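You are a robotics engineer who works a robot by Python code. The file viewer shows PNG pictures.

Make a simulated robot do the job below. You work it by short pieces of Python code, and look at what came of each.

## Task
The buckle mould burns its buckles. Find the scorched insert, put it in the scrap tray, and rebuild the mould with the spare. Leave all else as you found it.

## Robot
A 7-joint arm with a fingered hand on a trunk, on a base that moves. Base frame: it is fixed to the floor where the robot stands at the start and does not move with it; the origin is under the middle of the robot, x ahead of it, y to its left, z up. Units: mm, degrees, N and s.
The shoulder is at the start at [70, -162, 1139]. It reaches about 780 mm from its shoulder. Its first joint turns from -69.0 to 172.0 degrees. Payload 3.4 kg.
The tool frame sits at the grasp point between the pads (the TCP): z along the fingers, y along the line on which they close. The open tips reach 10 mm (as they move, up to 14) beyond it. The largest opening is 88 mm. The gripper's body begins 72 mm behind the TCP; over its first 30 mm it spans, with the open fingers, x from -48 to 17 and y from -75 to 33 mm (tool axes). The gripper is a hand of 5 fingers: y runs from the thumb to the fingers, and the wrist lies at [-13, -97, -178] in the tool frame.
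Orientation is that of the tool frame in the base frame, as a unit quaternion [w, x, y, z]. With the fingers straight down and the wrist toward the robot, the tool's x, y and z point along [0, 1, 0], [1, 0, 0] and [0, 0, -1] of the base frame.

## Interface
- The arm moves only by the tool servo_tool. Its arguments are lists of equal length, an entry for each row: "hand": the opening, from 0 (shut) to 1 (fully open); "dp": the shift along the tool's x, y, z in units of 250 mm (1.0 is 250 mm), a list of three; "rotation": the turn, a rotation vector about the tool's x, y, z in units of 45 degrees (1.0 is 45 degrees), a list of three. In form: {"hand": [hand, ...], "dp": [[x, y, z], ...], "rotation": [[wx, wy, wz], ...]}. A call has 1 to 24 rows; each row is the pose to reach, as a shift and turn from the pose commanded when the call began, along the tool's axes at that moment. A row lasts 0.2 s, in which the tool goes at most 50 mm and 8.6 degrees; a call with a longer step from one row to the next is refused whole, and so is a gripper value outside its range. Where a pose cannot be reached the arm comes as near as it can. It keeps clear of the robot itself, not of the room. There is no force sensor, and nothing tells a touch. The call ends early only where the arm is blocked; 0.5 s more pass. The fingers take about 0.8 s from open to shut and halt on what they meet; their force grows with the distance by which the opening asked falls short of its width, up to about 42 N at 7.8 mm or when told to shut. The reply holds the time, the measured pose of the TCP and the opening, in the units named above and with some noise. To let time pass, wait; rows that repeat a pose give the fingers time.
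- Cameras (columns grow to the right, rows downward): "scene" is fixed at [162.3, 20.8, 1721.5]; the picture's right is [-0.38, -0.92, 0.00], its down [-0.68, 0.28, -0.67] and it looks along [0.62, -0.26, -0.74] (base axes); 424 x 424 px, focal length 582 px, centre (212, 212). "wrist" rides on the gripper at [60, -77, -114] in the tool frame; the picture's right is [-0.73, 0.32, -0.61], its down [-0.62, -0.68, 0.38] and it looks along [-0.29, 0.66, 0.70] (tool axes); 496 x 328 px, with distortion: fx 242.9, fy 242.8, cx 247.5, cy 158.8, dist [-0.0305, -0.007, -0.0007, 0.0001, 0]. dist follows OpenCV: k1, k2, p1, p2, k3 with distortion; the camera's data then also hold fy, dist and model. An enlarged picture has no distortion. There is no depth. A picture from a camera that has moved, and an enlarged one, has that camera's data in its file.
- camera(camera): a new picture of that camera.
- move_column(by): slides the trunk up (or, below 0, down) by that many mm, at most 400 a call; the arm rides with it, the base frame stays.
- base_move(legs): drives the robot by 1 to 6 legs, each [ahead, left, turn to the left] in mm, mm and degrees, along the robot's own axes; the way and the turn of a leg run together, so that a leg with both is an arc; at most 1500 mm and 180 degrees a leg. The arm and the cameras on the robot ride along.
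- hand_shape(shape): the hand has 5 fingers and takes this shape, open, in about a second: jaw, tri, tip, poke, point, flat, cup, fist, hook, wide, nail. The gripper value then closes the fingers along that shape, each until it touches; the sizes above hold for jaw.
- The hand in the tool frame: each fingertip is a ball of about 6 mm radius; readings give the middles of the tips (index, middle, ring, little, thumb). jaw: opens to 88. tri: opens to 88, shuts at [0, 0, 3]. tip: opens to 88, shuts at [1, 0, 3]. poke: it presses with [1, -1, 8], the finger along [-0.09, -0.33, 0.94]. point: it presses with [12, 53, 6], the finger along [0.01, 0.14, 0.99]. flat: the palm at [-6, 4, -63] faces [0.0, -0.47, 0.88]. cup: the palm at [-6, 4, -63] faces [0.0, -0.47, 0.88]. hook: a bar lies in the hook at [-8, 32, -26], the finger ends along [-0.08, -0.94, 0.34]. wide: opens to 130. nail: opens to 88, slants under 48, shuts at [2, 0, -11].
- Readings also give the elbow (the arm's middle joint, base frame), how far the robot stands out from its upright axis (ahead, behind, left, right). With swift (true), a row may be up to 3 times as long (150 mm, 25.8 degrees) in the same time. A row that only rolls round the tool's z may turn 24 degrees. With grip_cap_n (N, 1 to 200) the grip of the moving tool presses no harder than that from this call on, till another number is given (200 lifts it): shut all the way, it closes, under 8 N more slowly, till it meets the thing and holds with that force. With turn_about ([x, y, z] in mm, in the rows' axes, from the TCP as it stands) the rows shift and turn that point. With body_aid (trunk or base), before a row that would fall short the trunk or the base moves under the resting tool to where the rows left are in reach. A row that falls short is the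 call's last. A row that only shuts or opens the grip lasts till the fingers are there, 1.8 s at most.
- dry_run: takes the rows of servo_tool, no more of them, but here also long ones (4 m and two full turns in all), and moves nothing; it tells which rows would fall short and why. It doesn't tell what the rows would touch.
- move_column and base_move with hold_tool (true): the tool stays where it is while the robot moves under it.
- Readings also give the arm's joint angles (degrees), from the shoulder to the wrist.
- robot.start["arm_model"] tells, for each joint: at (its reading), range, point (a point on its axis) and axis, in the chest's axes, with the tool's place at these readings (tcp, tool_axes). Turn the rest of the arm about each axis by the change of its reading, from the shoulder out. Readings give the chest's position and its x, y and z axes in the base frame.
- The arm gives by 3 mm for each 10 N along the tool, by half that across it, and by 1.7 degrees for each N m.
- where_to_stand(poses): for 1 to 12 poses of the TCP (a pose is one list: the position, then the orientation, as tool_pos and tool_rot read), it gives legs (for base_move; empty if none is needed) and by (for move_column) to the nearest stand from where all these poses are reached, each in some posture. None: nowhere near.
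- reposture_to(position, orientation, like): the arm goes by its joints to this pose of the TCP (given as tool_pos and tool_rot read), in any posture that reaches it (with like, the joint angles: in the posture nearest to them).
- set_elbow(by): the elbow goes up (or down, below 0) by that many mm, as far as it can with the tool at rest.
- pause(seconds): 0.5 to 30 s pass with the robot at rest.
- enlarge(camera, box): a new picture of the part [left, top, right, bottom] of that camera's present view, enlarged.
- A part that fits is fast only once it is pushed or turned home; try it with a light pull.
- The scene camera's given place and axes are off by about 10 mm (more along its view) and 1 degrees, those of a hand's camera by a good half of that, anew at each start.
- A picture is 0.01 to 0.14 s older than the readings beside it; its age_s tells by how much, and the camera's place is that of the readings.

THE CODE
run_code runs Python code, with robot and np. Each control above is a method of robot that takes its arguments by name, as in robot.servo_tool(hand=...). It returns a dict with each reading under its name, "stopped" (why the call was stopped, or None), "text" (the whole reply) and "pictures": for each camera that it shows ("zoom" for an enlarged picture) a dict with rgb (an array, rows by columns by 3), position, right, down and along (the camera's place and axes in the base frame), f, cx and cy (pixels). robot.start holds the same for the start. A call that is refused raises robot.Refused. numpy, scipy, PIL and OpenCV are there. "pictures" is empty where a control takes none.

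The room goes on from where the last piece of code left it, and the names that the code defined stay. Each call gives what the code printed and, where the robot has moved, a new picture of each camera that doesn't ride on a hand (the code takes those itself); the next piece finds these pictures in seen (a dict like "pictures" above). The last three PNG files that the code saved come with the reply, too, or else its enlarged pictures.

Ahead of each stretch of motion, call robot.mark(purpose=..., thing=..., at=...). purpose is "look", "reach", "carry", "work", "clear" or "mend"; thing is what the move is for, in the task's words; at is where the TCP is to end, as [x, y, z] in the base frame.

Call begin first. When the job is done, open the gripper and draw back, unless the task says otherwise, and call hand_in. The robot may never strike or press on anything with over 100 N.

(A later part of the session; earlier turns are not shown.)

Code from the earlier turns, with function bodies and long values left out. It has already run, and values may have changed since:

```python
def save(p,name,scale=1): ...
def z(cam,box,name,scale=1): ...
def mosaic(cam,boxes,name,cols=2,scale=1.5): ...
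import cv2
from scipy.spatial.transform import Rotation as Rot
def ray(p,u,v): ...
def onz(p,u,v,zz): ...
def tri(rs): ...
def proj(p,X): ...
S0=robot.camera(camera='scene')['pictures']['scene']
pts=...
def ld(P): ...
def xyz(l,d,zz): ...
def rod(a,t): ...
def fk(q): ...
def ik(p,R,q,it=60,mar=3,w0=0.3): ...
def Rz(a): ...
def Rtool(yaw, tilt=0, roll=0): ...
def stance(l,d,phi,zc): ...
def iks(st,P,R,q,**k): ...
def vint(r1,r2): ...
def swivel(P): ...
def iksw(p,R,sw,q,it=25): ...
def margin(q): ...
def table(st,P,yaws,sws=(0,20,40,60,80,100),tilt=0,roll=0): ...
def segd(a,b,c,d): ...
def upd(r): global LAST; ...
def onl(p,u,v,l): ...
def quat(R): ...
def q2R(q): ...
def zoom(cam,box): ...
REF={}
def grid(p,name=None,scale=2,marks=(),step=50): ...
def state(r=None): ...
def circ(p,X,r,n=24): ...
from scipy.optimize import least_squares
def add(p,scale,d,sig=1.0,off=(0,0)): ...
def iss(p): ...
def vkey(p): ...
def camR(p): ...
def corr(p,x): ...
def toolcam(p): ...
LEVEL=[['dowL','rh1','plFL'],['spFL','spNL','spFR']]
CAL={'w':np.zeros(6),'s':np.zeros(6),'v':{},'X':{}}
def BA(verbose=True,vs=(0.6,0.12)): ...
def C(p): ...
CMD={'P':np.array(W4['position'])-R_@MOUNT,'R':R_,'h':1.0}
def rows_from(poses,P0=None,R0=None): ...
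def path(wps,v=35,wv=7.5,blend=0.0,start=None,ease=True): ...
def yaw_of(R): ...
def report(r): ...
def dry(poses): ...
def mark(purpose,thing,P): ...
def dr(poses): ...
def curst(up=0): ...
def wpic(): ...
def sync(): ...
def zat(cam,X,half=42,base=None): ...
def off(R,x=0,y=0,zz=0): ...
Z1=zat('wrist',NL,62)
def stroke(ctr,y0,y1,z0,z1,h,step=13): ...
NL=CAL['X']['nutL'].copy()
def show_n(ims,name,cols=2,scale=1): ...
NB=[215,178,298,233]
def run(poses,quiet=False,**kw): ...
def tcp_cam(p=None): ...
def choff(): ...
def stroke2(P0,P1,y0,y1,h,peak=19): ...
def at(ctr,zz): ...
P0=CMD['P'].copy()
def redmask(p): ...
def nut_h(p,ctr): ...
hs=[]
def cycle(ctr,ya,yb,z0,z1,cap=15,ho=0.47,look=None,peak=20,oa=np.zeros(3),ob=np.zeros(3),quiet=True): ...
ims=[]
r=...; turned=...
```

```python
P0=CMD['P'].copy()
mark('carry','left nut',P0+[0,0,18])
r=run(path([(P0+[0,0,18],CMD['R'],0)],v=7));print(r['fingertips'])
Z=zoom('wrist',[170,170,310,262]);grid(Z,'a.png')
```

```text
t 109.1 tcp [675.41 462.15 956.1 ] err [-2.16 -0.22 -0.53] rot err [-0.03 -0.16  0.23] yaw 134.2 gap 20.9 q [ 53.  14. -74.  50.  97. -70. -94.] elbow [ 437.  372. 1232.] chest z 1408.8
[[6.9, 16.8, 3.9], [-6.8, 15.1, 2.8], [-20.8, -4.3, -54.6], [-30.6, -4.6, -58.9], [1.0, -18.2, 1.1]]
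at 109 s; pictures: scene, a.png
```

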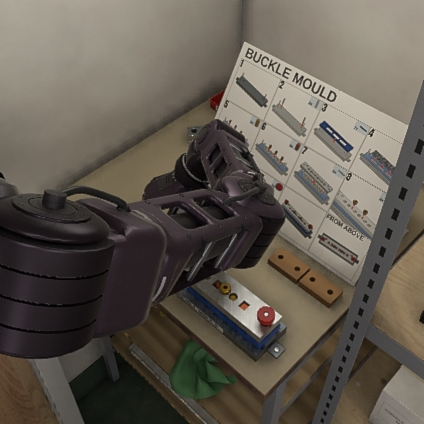

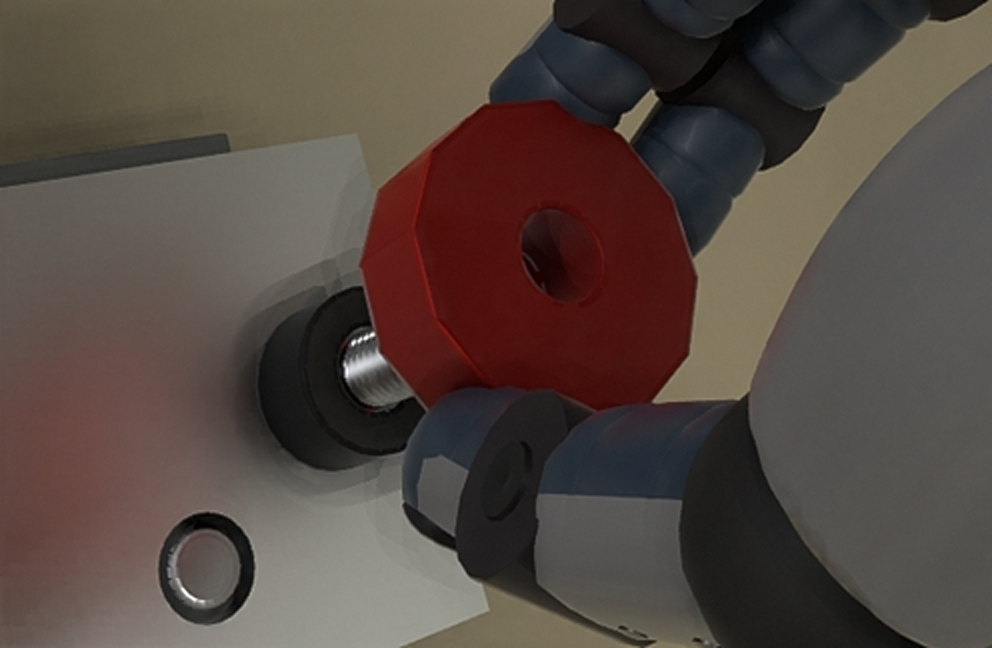

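```python
T=847.3
def fitpoly(p,pix,scale=2,rad=15.0,n=12,tool=True):
    q=corr(toolcam(p),CAL['w']) if tool else C(p)
    ks=[k for k,_,_ in pix];uv=np.array([[(u+.5)/scale-.5,(v+.5)/scale-.5] for _,u,v in pix]);best=None
    for sg in (1,-1):
      for a0 in range(0,360,60):
        def f(x):
            R=Rot.from_rotvec(np.radians([x[3],x[4],0])).as_matrix()
            return np.ravel([proj(q,x[:3]+R@(rad*np.array([np.cos(np.radians(x[5]+sg*360/n*k)),np.sin(np.radians(x[5]+sg*360/n*k)),0]))) for k in ks]-uv)
        s=least_squares(f,[0,0,-2,0,0,a0])
        if best is None or s.cost<best.cost: best=s
    return best.x,best.cost
print(fitpoly(Z,[(0,553,101),(1,492,105),(2,434,149),(3,416,228),(4,438,318),(8,689,353),(9,696,271),(10,670,188)]))
print(fitpoly(Z1,[(0,498,152),(1,426,161),(2,376,220),(3,363,312),(4,391,412),(5,453,496),(6,533,526),(7,607,503),(8,648,434),(9,654,346),(10,626,256),(11,570,184)]))
q=C(S0)
for k in ('blk1','blk2','blk3','blk4'): print(k,ld(onz(q,pts[k][0]/2.5,pts[k][1]/2.5,T+18)))
grid(REF['rack'],'a.png');grid(REF['R'],'b.png')
PK={'nutL':xyz(790,432,T),'spL':xyz(765,478,T)}
pp=path([(PK['nutL']+[0,0,45],Rtool(70),0),(PK['nutL']+[0,0,11],Rtool(65),0,10)],blend=1);print(dr(pp),len(pp))
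```

```text
(array([ 1.92,  1.83,  0.36, -0.81, -4.69, 63.68]), np.float64(13.147346088688693))
(array([-1.21,  0.85, -1.74,  0.03,  0.31, 60.37]), np.float64(5.107734236244859))
blk1 [519.99 611.6  865.3 ]
blk2 [480.78 611.47 865.3 ]
blk3 [445.51 611.26 865.3 ]
blk4 [405.57 611.72 865.3 ]
every row is in reach 14
at 109 s; pictures: scene, a.png, b.png
```

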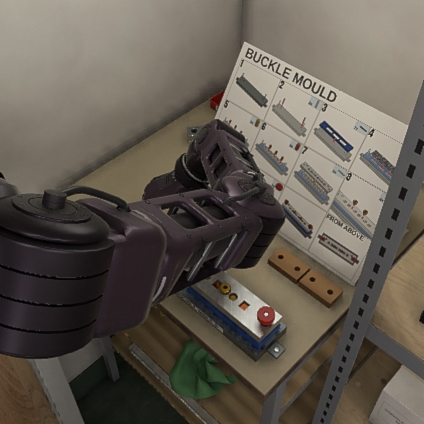

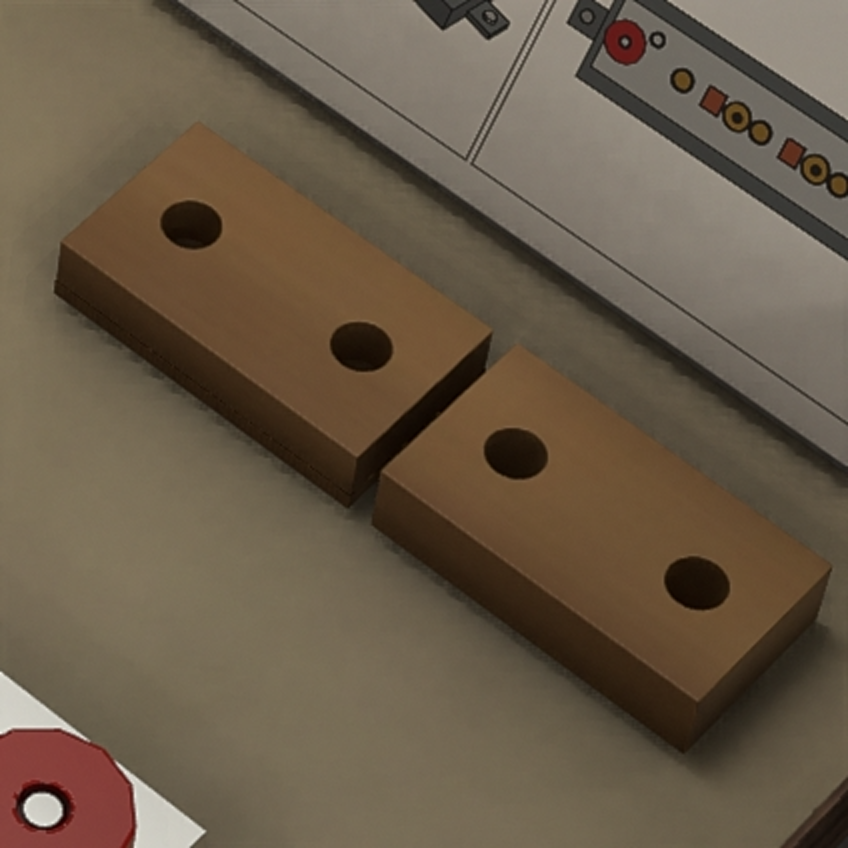

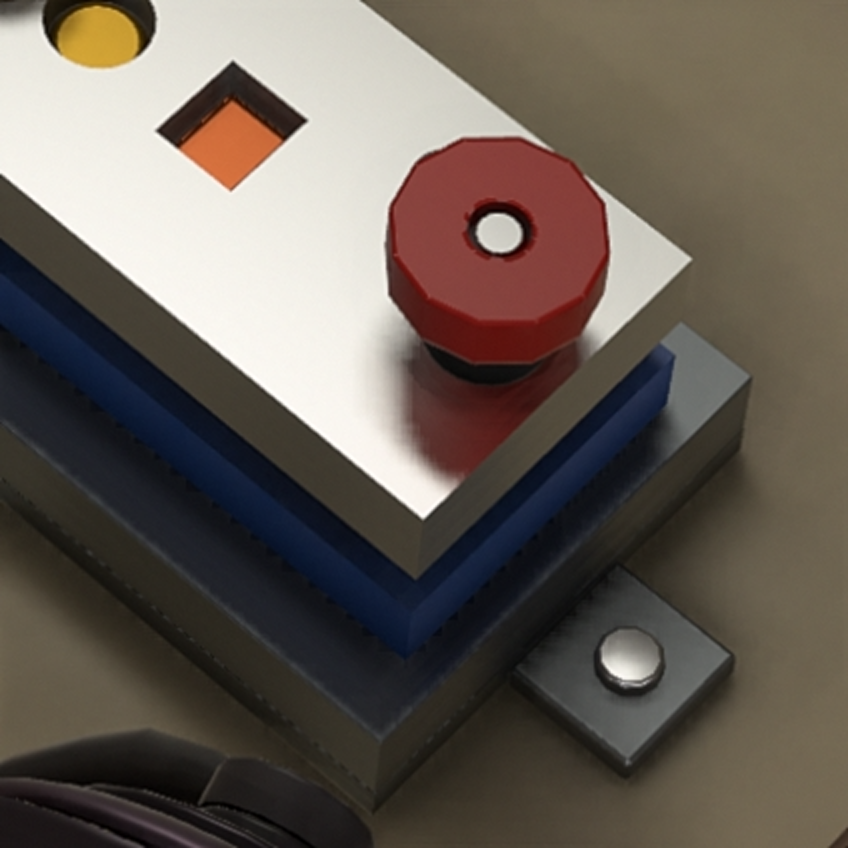

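```python
g=PK['nutL']+[0,0,14.5]
mark('carry','left nut',g)
pp=path([(xyz(735,448,955),Rtool(105),0),(PK['nutL']+[0,0,45],Rtool(68),0),(g,Rtool(65),0,10)],blend=1,wv=8)
r=run(pp);print(ld(tcp_cam()[0]))
Z=zoom('wrist',[170,170,310,262]);grid(Z,'a.png')
```

```text
t 112.8 tcp [788.52 431.66 862.8 ] err [-1.48 -0.34  1.  ] rot err [-0.03  0.25  0.06] yaw 65.1 gap 20.3 q [ 38.   0. -74.  47.  37. -28.   5.] elbow [ 492.  299. 1170.] chest z 1408.1
[787.26 431.3  862.2 ]
at 113 s; pictures: scene, a.png
```

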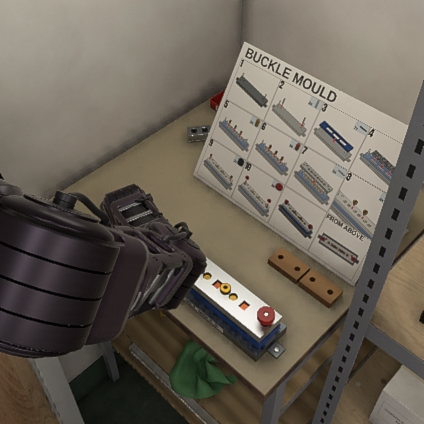

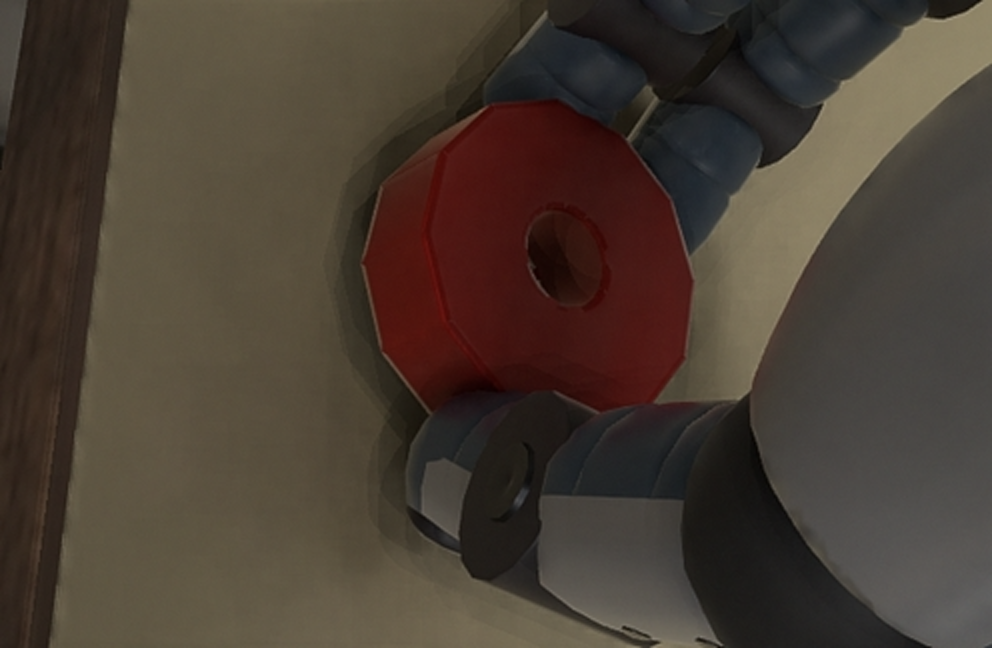

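```python
print(fitpoly(Z,[(0,556,100),(1,497,103),(2,444,151),(3,425,234),(4,447,320),(8,685,358),(9,692,281),(10,668,194)]))
P0=CMD['P'].copy();R0=CMD['R']
mark('clear','left nut',P0+[0,0,40])
r=run([(P0,R0,0.47)]);print(r['fingertips'])
Zn=zoom('wrist',[170,170,310,262]);grid(Zn,'a.png')
g=at(NL,950)
mark('reach','left spacer',at(NL,917))
r=run(path([(P0+[0,0,45],R0,0.47),(xyz(750,445,950),Rtool(45),0.45),(g,Rtool(10),0.42)],blend=1));print(ld(tcp_cam()[0]),r['fingertips'])
Z=zoom('wrist',[130,170,290,275]);grid(Z,'b.png',marks=[proj(C(Z),at(NL,zz)) for zz in (906.7,919,931)])
B=zoom('scene',[90,195,190,275]);grid(B,'c.png')
```

```text
(array([ 2.15,  0.74, -0.93,  0.21,  0.16, 63.03]), np.float64(8.858958742901219))
t 114.4 tcp [789.5  431.65 861.1 ] err [-0.5  -0.35 -0.7 ] rot err [-0.07  0.15  0.06] yaw 65.1 gap 41.3 q [ 38.   0. -74.  47.  37. -28.   5.] elbow [ 492.  299. 1170.] chest z 1408.1
[[6.7, 25.9, 4.3], [-7.4, 26.3, 3.7], [-20.9, -5.6, -47.2], [-31.1, -6.7, -53.5], [-0.4, -28.0, 2.1]]
t 117.0 tcp [678.03 463.39 950.9 ] err [-0.07 -0.2   0.9 ] rot err [ 0.09  0.24 -0.16] yaw 9.8 gap 37.1 q [ 23.  12. -53.  90.  -6. -76.  62.] elbow [ 408.  263. 1134.] chest z 1408.6
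[677.14 463.51 949.4 ] [[7.3, 24.3, 3.8], [-6.6, 24.5, 3.3], [-20.9, -5.6, -47.2], [-30.7, -7.0, -52.3], [-0.3, -26.7, 2.0]]
at 117 s; pictures: scene, a.png, b.png, c.png
```

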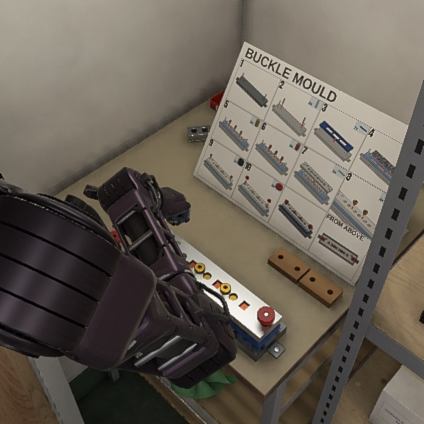

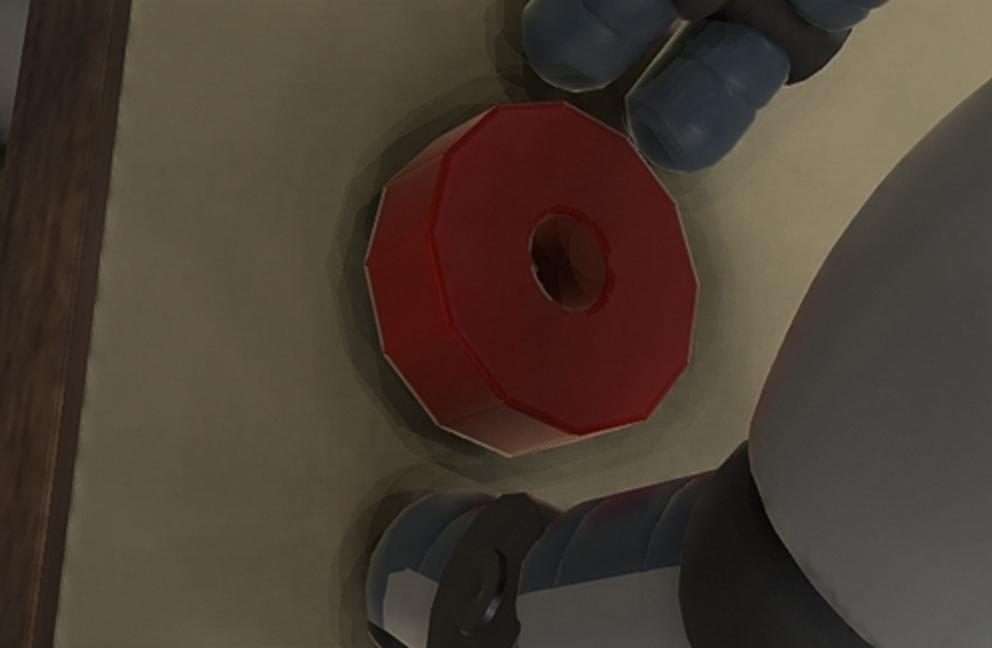

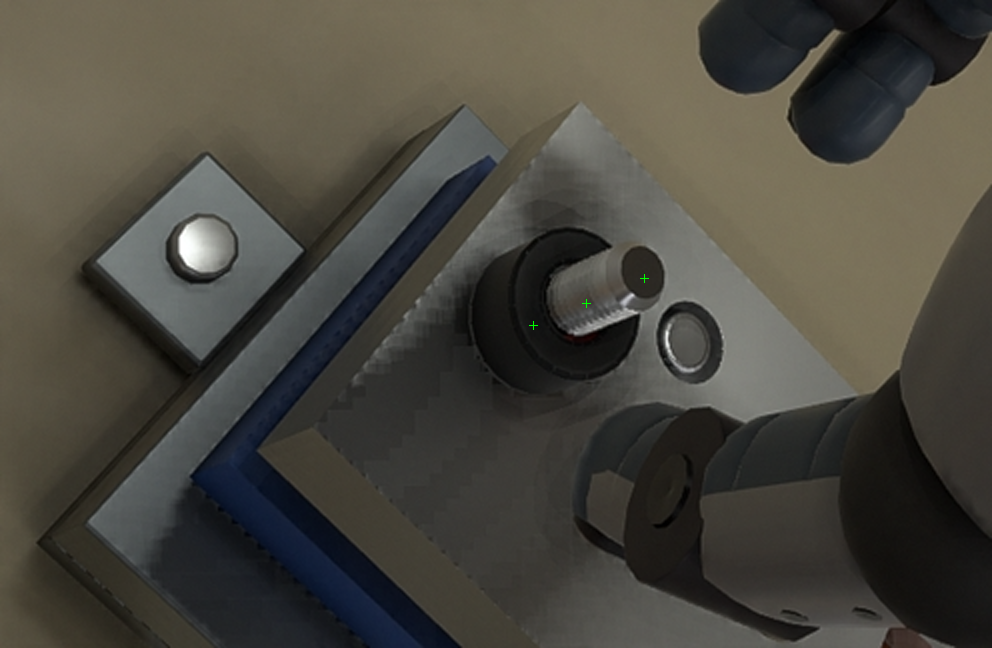

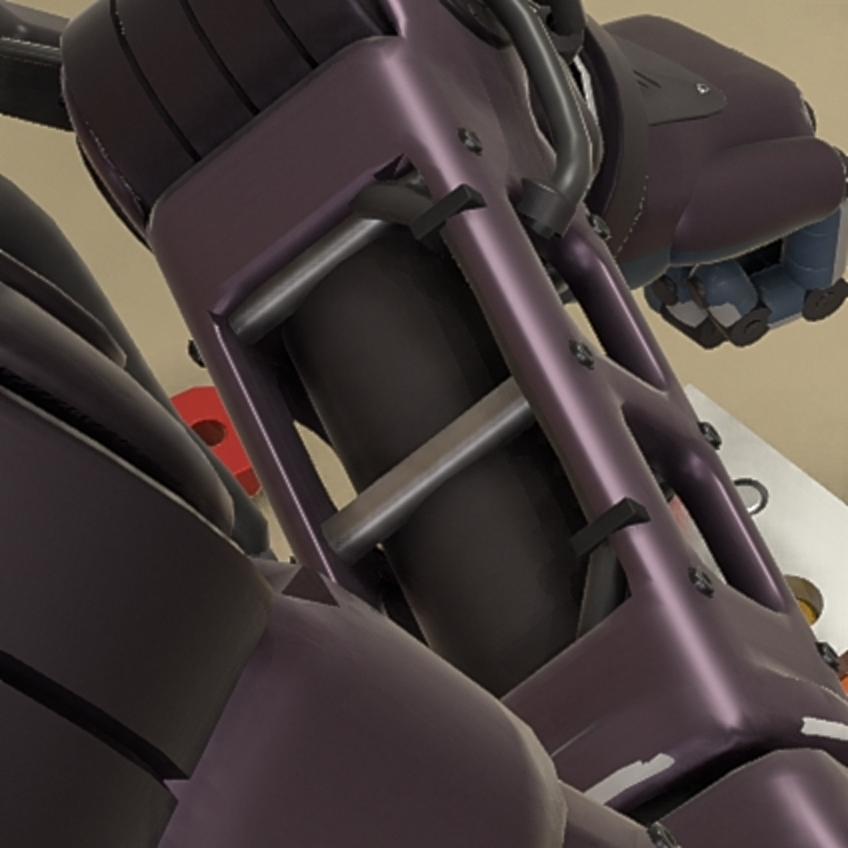

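```python
x,cst=fitpoly(Zn,[(0,563,102),(1,498,106),(2,447,153),(3,429,236),(4,451,323),(5,505,399),(6,579,433),(7,646,420),(8,690,362),(9,697,285),(10,676,203)]);print(x,cst)
Pz,Rz_=tcp_cam(Zn);nt=Pz+Rz_@x[:3];print('nut top',ld(nt));PK['nutL']=nt.copy()
q=corr(toolcam(Zn),CAL['w'])
def thick(k,u,v):
    c0=[x[:3]+15*np.array([np.cos(np.radians(x[5]+sg*30*k)),np.sin(np.radians(x[5]+sg*30*k)),0]) for sg in (1,-1)]
    return min([(np.linalg.norm(proj(q,c+[0,0,h])*2+.5-[u,v]),h) for c in c0 for h in np.arange(8,16,0.1)])
print(thick(3,365,263),thick(4,386,355),thick(5,440,427),thick(6,510,456))
add(Z,2,{'plFL':(318,429),'baFL':(87,524),'dowL':(690,342)},sig=1.2)
BA(False);print({k:ld(CAL['X'][k]) for k in ('nutL','plFL','baFL','dowL')},ld(camR(Z)@CAL['v'][vkey(Z)][:3]))
q=C(Z);NL=CAL['X']['nutL'].copy()
print('plBL',ld(onz(q,580/2,101/2,906.75)),'baBL',ld(onz(q,464/2,104/2,868.5)),'stud',[ld(onz(q,643/2,272/2,zz)) for zz in (929,930,931)])
print('base bottom',[ld(onz(q,38/2,542/2,zz)) for zz in (848,850,852)],'plate bottom',[ld(onz(q,259/2,450/2,zz)) for zz in (890,892,894)],'blue bottom',ld(onz(q,191/2,477/2,868.5)))
ring=lambda c,r,zz:[proj(q,at(c,zz)+r*np.array([np.cos(t),np.sin(t),0])) for t in np.linspace(0,6.283,16,endpoint=False)]
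grid(Z,'a.png',marks=ring(NL,9,906.75)+ring(NL,9,917.75))
```

```text
[ 1.96  0.24 -1.57  0.29 -0.55 63.9 ] 3.3428788968224983
nut top [788.69 430.67 861.62]
(np.float64(0.700580344064577), np.float64(10.099999999999993)) (np.float64(3.5515997638933996), np.float64(9.999999999999993)) (np.float64(4.366077514280758), np.float64(9.799999999999994)) (np.float64(1.5332819056390574), np.float64(9.799999999999994))
w [-2.57 -2.81 -4.23  0.71  0.09  0.31] [0.53 0.56 0.87 0.16 0.16 0.19] 
s [ -7.81  -3.69 -22.78  -0.43   0.62   0.33] [3.92 3.53 4.25 0.18 0.22 0.21] cost 28.774130264148123 57
{'nutL': array([678.13, 463.68, 931.69]), 'plFL': array([691.05, 435.86, 906.85]), 'baFL': array([697.11, 424.25, 868.52]), 'dowL': array([658.97, 477.35, 906.79])} [-0.09 -0.38 -0.12]
plBL [690.81 491.56 906.75] baBL [696.66 503.4  868.5 ] stud [array([677.7, 464.8, 929. ]), array([678.05, 464.12, 930.  ]), array([678.41, 463.45, 931.  ])]
base bottom [array([697.37, 424.18, 848.  ]), array([697.63, 423.71, 850.  ]), array([697.89, 423.25, 852.  ])] plate bottom [array([690.98, 436.24, 890.  ]), array([691.37, 435.53, 892.  ]), array([691.77, 434.81, 894.  ])] blue bottom [691.22 435.94 868.5 ]
at 117 s; pictures: a.png
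```

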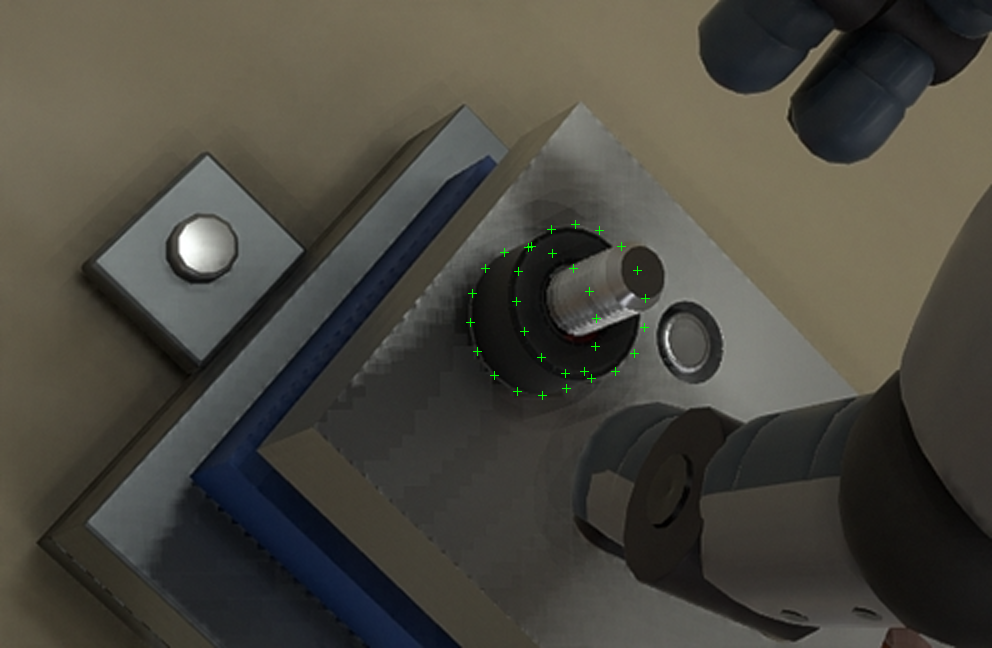

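```python
T=848.5
def bias(): return tcp_cam()[0]-CMD['P']
b=bias();print(ld(b))
g=at(NL,917.8)-b
r=run(path([(g,CMD['R'],0.36)],v=14)+[(g,CMD['R'],0.0)],grip_cap_n=8);print(ld(tcp_cam()[0]),r['fingertips'])
Za=zoom('wrist',NB)
mark('carry','left spacer',PK['spL']+[0,0,11])
r=run(path([(g+[0,0,24],CMD['R'],0)],v=8));print(r['fingertips'])
Zb=zoom('wrist',[190,175,300,247]);show_n([Za,Zb],'a.png',scale=1.5)
```

```text
[-0.96 -0.08 -0.6 ]
t 120.5 tcp [677.76 462.51 919.  ] err [-1.33 -1.25  0.6 ] rot err [0.09 0.24 0.06] yaw 10.1 gap 10.7 q [ 23.  12. -55.  83.  -8. -70.  64.] elbow [ 410.  260. 1127.] chest z 1407.3
[676.73 463.92 917.34] [[7.4, 13.1, 2.7], [-8.2, 10.7, 2.7], [-20.9, -5.5, -54.0], [-30.3, -6.2, -59.9], [-0.8, -11.5, 1.9]]
t 122.2 tcp [678.37 464.63 942.7 ] err [-0.72  0.87  0.3 ] rot err [0.09 0.24 0.06] yaw 10.1 gap 10.0 q [ 24.  12. -54.  88.  -6. -74.  63.] elbow [ 408.  266. 1134.] chest z 1407.3
[[7.4, 13.1, 2.7], [-8.2, 10.7, 2.7], [-20.3, -3.7, -55.1], [-31.4, -4.7, -59.3], [-0.8, -11.5, 1.9]]
at 122 s; pictures: scene, a.png
```

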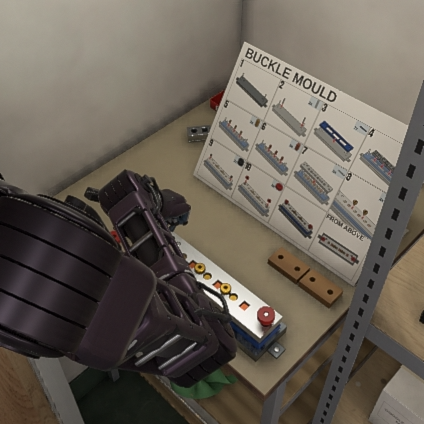

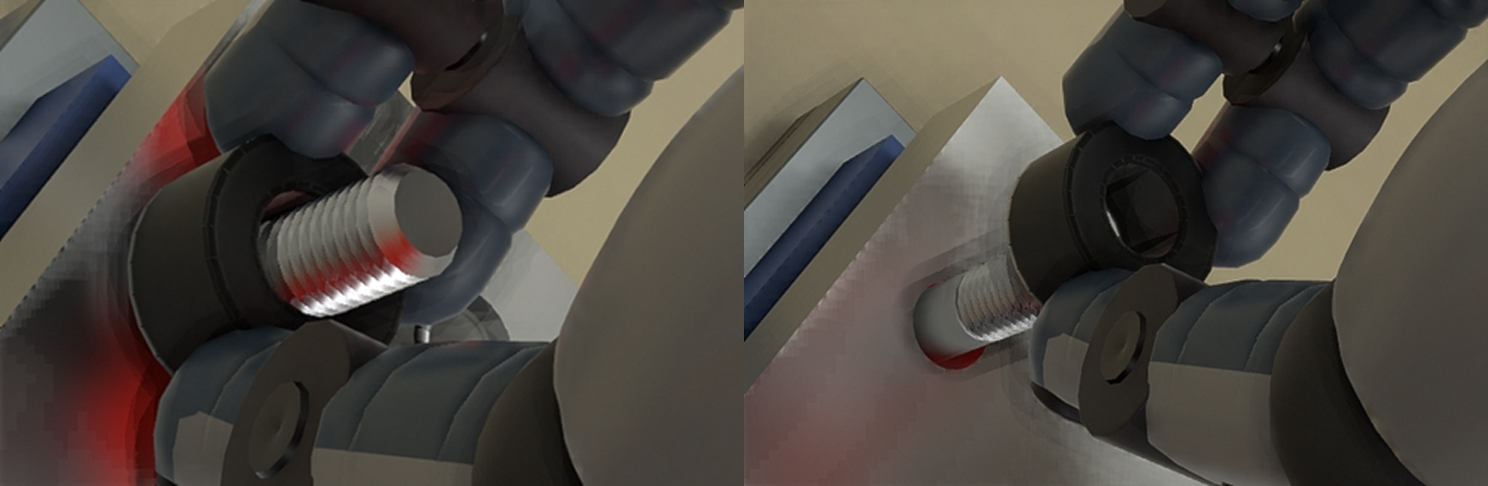

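```python
g=xyz(763,478,T+11.4)
mark('carry','left spacer',g)
P0=CMD['P'].copy()
r=run(path([(P0+[0,0,12],CMD['R'],0),(xyz(745,475,950),Rtool(35),0),(g+[0,0,30],Rtool(45),0),(g,Rtool(45),0,9)],blend=0.8));print(ld(tcp_cam()[0]),r['fingertips'])
Za=zoom('wrist',[190,175,300,247]);show_n([Zb,Za],'a.png',scale=1.5)
```

```text
t 125.7 tcp [761.37 478.53 861.5 ] err [-1.63  0.53  1.6 ] rot err [-0.02 -0.11 -0.  ] yaw 45.0 gap 8.8 q [ 36.  -0. -65.  44.  16. -32.  30.] elbow [ 492.  291. 1166.] chest z 1408.8
[761.57 479.18 858.43] [[7.4, 13.1, 2.7], [-8.2, 10.7, 2.7], [-20.3, -3.7, -55.1], [-31.4, -4.7, -59.3], [-0.8, -9.6, 2.6]]
at 126 s; pictures: scene, a.png
```

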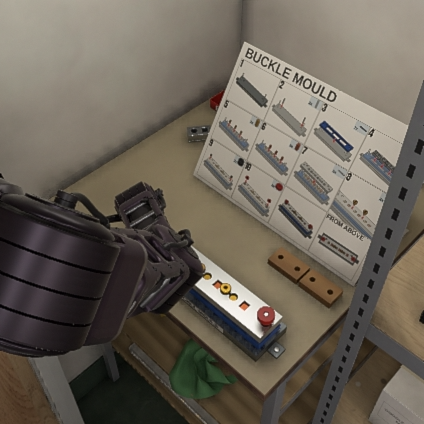

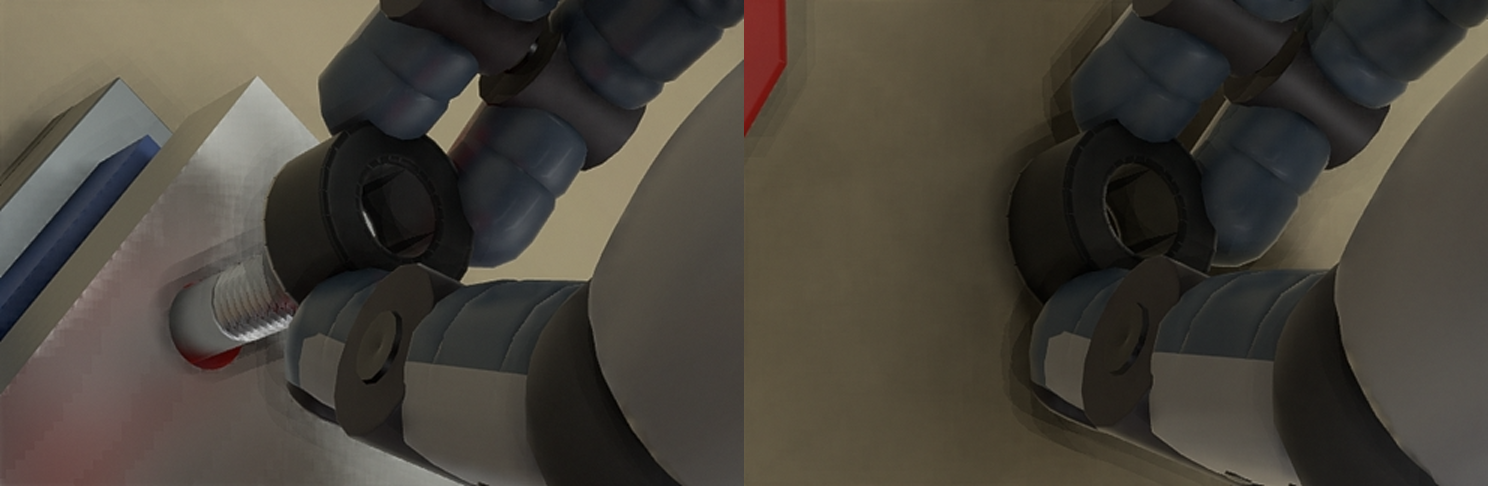

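```python
q=C(REF['R']);NR=onz(q,499/2,230/2,931.3);print('nutR',ld(NR),'plFR',ld(onz(q,423/2,519/2,906.8)),'plBR',ld(onz(q,691/2,259/2,906.8)))
P0=CMD['P'].copy();R0=CMD['R']
mark('clear','left spacer',P0+[0,0,50])
r=run([(P0,R0,0.34)],quiet=True)
Zs=zoom('wrist',[190,175,300,247])
g=NR+[0,0,24]
mark('reach','right nut',g)
pp=path([(P0+[0,0,40],R0,0.36),(xyz(735,472,960),Rtool(35),0.42),(g+[0,0,2],Rtool(-10),0.52)],blend=1.0);print(dr(pp))
r=run(pp);print(ld(tcp_cam()[0]))
Z=zoom('wrist',[110,170,340,322]);grid(Z,'a.png',marks=[proj(C(Z),NR)])
W7=wpic();grid(W7,'b.png');grid(Zs,'c.png')
```

```text
nutR [436.33 461.05 931.3 ] plFR [423.48 432.72 906.8 ] plBR [422.85 488.66 906.8 ]
every row is in reach
t 131.3 tcp [435.   459.23 958.2 ] err [-1.33 -1.83  0.9 ] rot err [ 0.25 -0.04  0.04] yaw -10.0 gap 44.1 q [  5.  45. -38. 112.   1. -75.  76.] elbow [ 227.  217. 1177.] chest z 1407.5
[434.79 460.71 957.21]
at 131 s; pictures: scene, a.png, b.png, c.png
```

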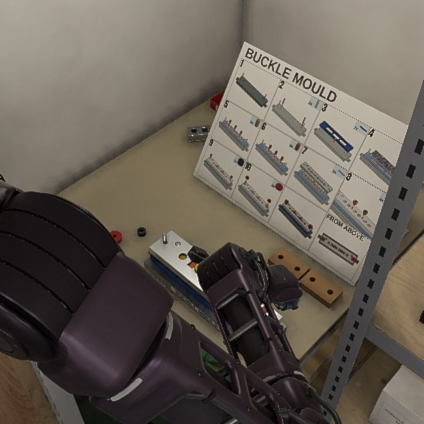

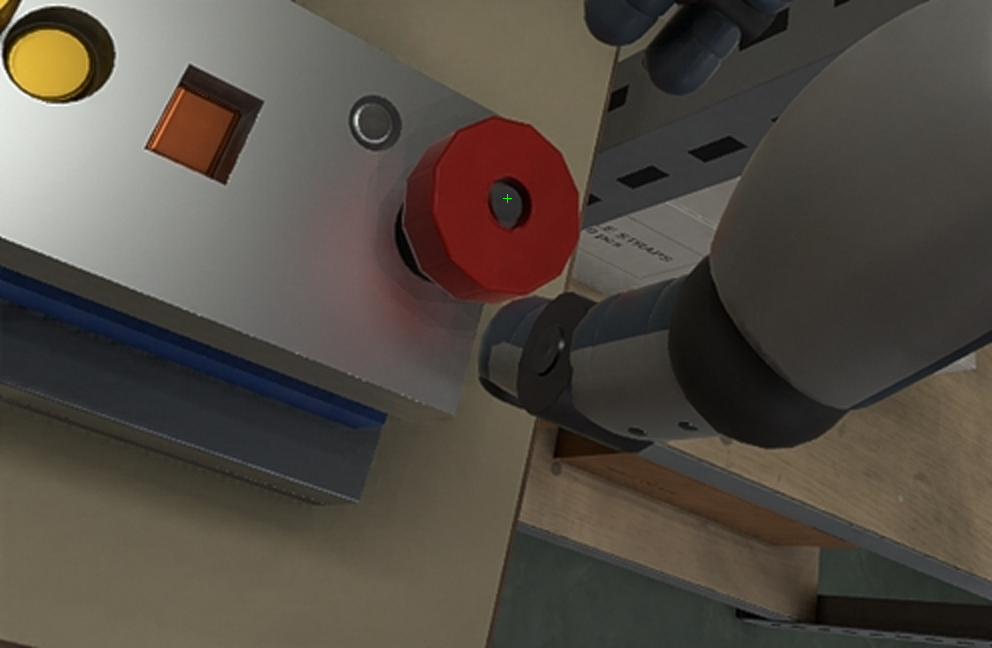

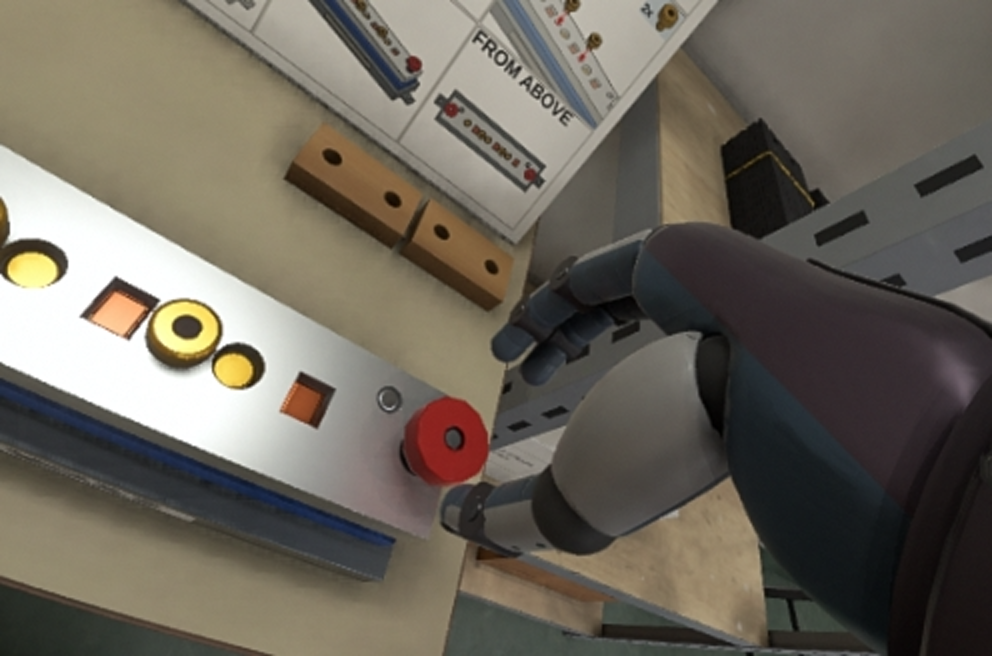

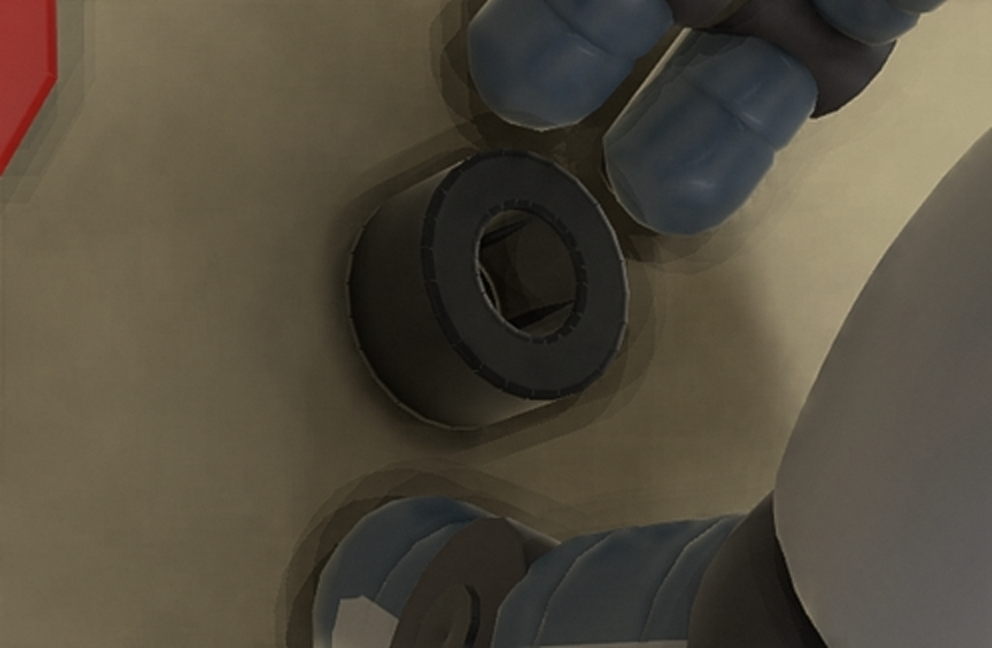

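```python
add(Z,2,{'nutR':(510,202),'plFR':(455,415),'s3FL':(146,148),'s3FR':(226,184),'s3BL':(190,65),'s3BR':(264,101),'baFR':(360,500)})
add(REF['R'],2,{'nutR':(499,230),'plFR':(423,519),'s3FL':(156,130),'s3FR':(231,191),'s3BL':(233,61),'s3BR':(308,120),'baFR':(379,738)})
add(W7,2,{'bu2':(186,327),'k1':(332,157),'k2':(393,199),'k3':(441,232),'k4':(491,267),'s2FL':(81,316),'s2BL':(116,277)},sig=0.6)
add(REF['rack'],2,{'k1':(191,224),'k2':(361,347),'k3':(516,453),'k4':(697,583)});add(REF['M'],2,{'bu2':(550,451)})
LEVEL[0]+=['plFR','s3FL','s3FR','s3BL','s3BR'];LEVEL+=[['nutL','nutR'],['bu1','bu2'],['baFL','baFR']]
BA()
q=C(W7);qs=C(S0)
for nm,(a,b) in {'far-left edge':((992,125),(1060,195)),'front-left edge':((992,205),(1060,195)),'front-right':((992,283),(1060,400))}.items():
    print(nm,vint(ray(q,a[0]/2,a[1]/2),ray(qs,b[0]/2.5,b[1]/2.5)))
grid(zoom('wrist',[370,40,496,170]),'a.png');grid(zoom('scene',[300,200,424,424]),'b.png')
print('table R edge',ld(onz(q,447/2,650/2,T)),ld(onz(q,535/2,230/2,T)))
```

```text
w [-2.72 -3.05 -4.51  0.64  0.14  0.39] [0.47 0.46 0.64 0.13 0.13 0.13] 
s [ -9.79  -3.14 -25.04  -0.41   0.74   0.39] [3.1  3.15 2.83 0.17 0.17 0.13] cost 31.38528063579694 83
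baFL [697.17 424.14 868.38] [0.5 0.5 0.8]
baFR [418.   420.66 868.41] [0.7 0.8 0.8]
blFL [691.24 435.58 882.13] [0.7 0.6 1.4]
bu1 [587.98 462.42 915.88] [0.4 0.5 0.7]
bu2 [526.07 461.5  915.86] [0.5 0.6 0.8]
dowL [658.86 477.29 906.68] [0.4 0.5 0.7]
k1 [521.06 613.95 861.53] [1.3 1.5 2.1]
k2 [480.27 612.58 862.59] [1.1 1.4 1.9]
k3 [445.27 612.7  862.97] [1.1 1.4 1.7]
k4 [405.03 611.96 863.25] [1.  1.4 1.6]
nutL [678.11 463.67 931.51] [0.4 0.5 0.7]
nutR [435.97 460.47 931.45] [0.7 0.7 0.7]
p1 [ 793.85  797.73 1087.63] [1.5 1.4 1.1]
p9 [795.64 666.96 859.28] [1.3 1.3 1.6]
plFL [691.11 435.77 906.73] [0.4 0.5 0.7]
plFR [423.02 432.1  906.73] [0.7 0.7 0.7]
rh1 [631.39 462.98 906.68] [0.4 0.5 0.7]
s1FL [613.72 454.78 906.71] [0.4 0.5 0.7]
s1FR [599.76 454.61 906.73] [0.4 0.5 0.7]
s2BL [551.27 469.94 906.71] [0.5 0.5 0.7]
s2FL [551.4  453.95 906.71] [0.5 0.5 0.7]
s3BL [489.1  469.01 906.72] [0.6 0.6 0.7]
s3BR [475.16 468.92 906.72] [0.6 0.7 0.7]
s3FL [489.36 453.09 906.73] [0.6 0.6 0.7]
s3FR [475.33 452.89 906.72] [0.6 0.6 0.7]
shTL [ 802.77  813.19 1114.  ] [1.6 1.5 1.2]
spFL [914.06 754.6  869.35] [2.3 1.7 1.9]
spFR [879.48 798.19 869.35] [2.3 1.9 1.9]
spNL [888.81 735.33 869.35] [2.2 1.6 1.9]
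tc [976.08 394.73 847.63] [1.4 1.  1.5]
big [] tips [ 2.04  0.13 -0.3  -1.59  1.   -0.43 -0.6   1.07 -2.77 -3.2 ]
far-left edge (array([ 349.58,  573.34, 1092.79]), array([ 349.58,  573.34, 1370.61]))
front-left edge (array([ 340.52,  548.06, 1081.  ]), array([ 340.52,  548.06, 1387.84]))
front-right (array([ 308.83,  541.46, 1070.18]), array([ 308.83,  541.46, 1297.2 ]))
table R edge [367.8 403.4 848.5] [367.09 691.6  848.5 ]
at 131 s; pictures: a.png, b.png
```

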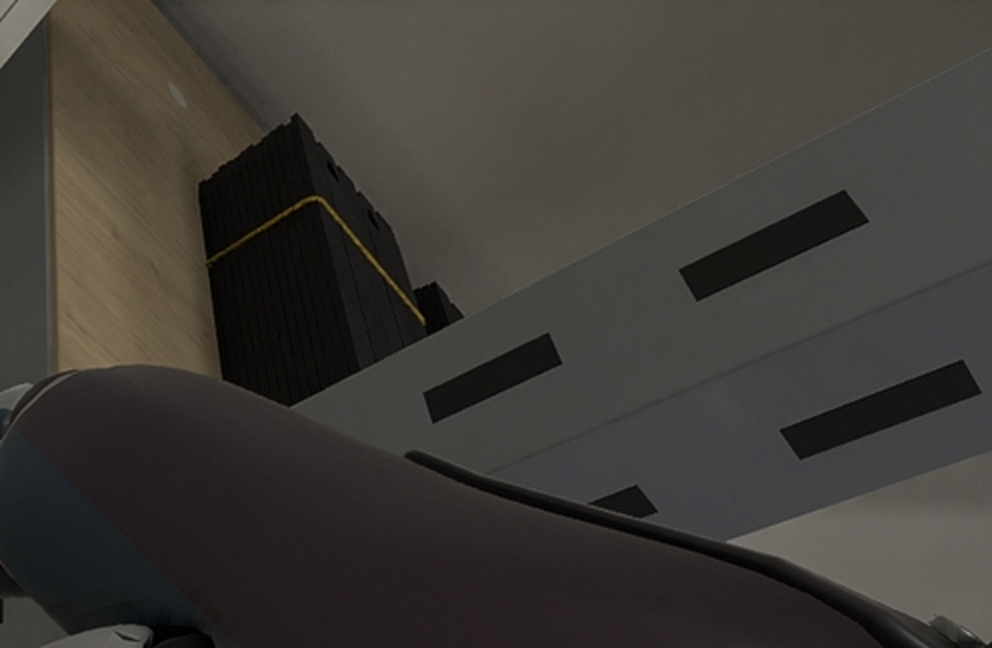

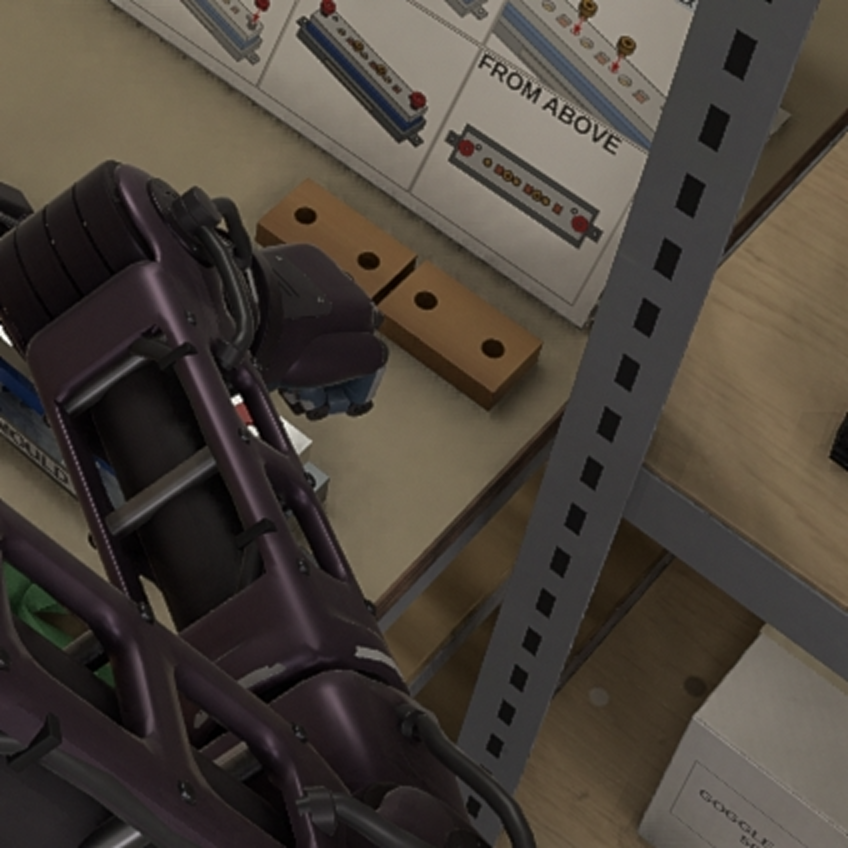

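```python
NL=CAL['X']['nutL'].copy();NR=CAL['X']['nutR'].copy()
PK['spL']=onz(C(Zs),530/2,273/2,T+11);print(ld(PK['spL']))
b=bias();print(ld(b))
g=at(NR,929.3)-b*[0.6,0.6,0.5]
pp=path([(g,Rtool(-24),0.47)],v=12);print(dr(pp+stroke2(g,g,-24,80,0)))
mark('reach','right nut',g)
r=run(pp);print(ld(tcp_cam()[0]),r['text'].split('\n')[8])
Za=zoom('wrist',NB)
mark('work','right nut',g)
r=run([(g,CMD['R'],0)],grip_cap_n=35,quiet=True)
Zb=zoom('wrist',NB)
r=run(stroke2(g,g+[0,0,0.4],-24,70,0,peak=14));print(ld(tcp_cam()[0]),r['fingertips'])
Zc=zoom('wrist',NB);show_n([Za,Zb,Zc,wpic()['rgb'][:324].astype('uint8')],'a.png')
```

```text
[764.1  477.03 859.5 ]
[-1.53 -0.35 -0.09]
every row is in reach
t 132.6 tcp [435.84 459.05 929.9 ] err [-1.05 -1.63  0.55] rot err [ 0.15 -0.06  0.03] yaw -24.0 gap 41.3 q [  4.  36. -37. 106.  -6. -81.  84.] elbow [ 261.  210. 1151.] chest z 1407.5
[433.96 459.75 929.09] joints allow a turn about the tool's z of: [0.0, -80.0]
t 137.1 tcp [436.13 461.13 931.4 ] err [-0.75  0.46  1.65] rot err [ 0.05  0.11 -0.16] yaw 69.8 gap 15.7 q [  51.   62. -101.   90.  102.  -12.  -45.] elbow [ 203.  324. 1298.] chest z 1409.3
[435.25 461.49 929.47] [[8.9, 16.1, 3.5], [-9.4, 13.2, 3.4], [-22.5, -3.9, -55.1], [-31.6, -4.0, -59.8], [3.8, -16.5, 1.9]]
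at 137 s; pictures: scene, a.png
```

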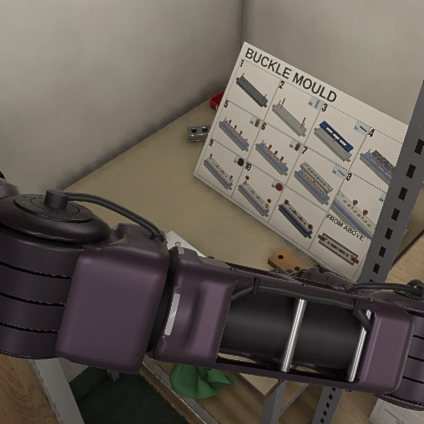

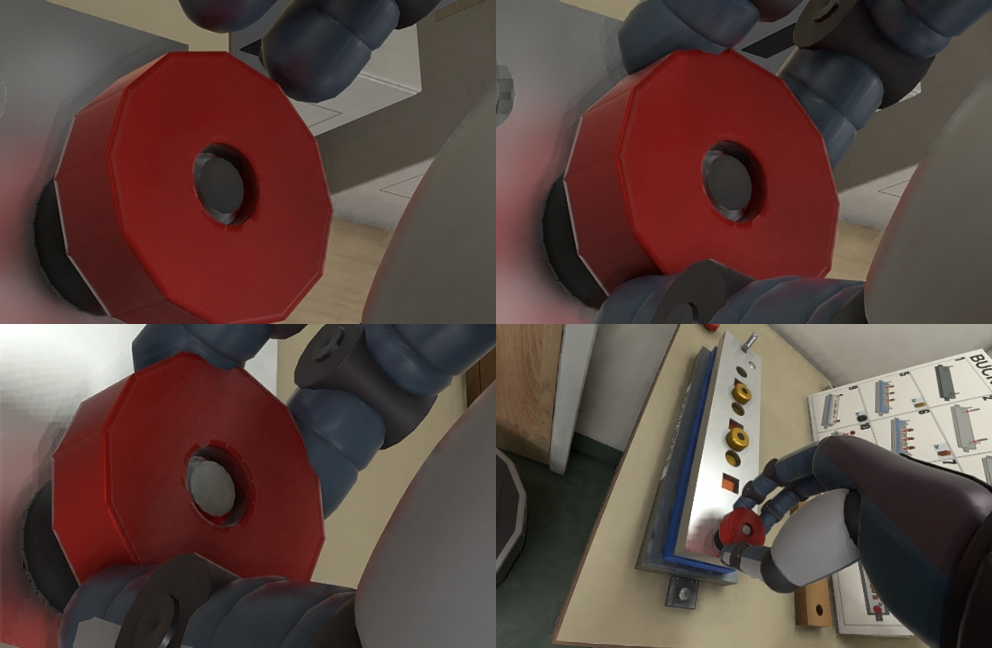

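```python
turned=80;ims=[]
def unscrewR(n):
    global turned
    for k in range(n):
        zc=929.4+turned/360*1.25
        pull=3.5 if turned>1200 else 1.0
        r=cycle(NR,-21,78,zc,zc+pull,oa=xyz(1.5,0.3,0),ob=xyz(0.5,0,0),peak=21);turned+=99
        ims.append(zoom('wrist',NB));h=nut_h(ims[-1],NR);ex=931.4+turned/360*1.25
        print(r['t'],turned,round(h,1),'exp',round(ex,1),ld(tcp_cam()[0]),r['finger_gap'],np.round(r['joint angles']),ld(r['elbow']).round())
        if turned>1250 and h>ex+1.8: return True
unscrewR(4)
show_n(ims,'a.png')
```

```text
143.8 179 930.4 exp 932.0 [436.21 458.77 930.06] 20.2 [ 49.  61. -96.  88. 111. -20. -62.] [ 204.  320. 1291.]
151.0 278 931.2 exp 932.4 [436.57 459.08 930.64] 19.3 [ 49.  61. -96.  88. 113. -20. -64.] [ 201.  319. 1293.]
158.4 377 931.1 exp 932.7 [436.45 457.79 931.62] 19.7 [  52.   61. -100.   88.  114.  -18.  -64.] [ 206.  325. 1295.]
166.0 476 932.2 exp 933.1 [436.59 458.63 931.58] 18.3 [ 15.  54. -44.  88.  86. -41. -56.] [ 203.  259. 1224.]
at 166 s; pictures: scene, a.png
```

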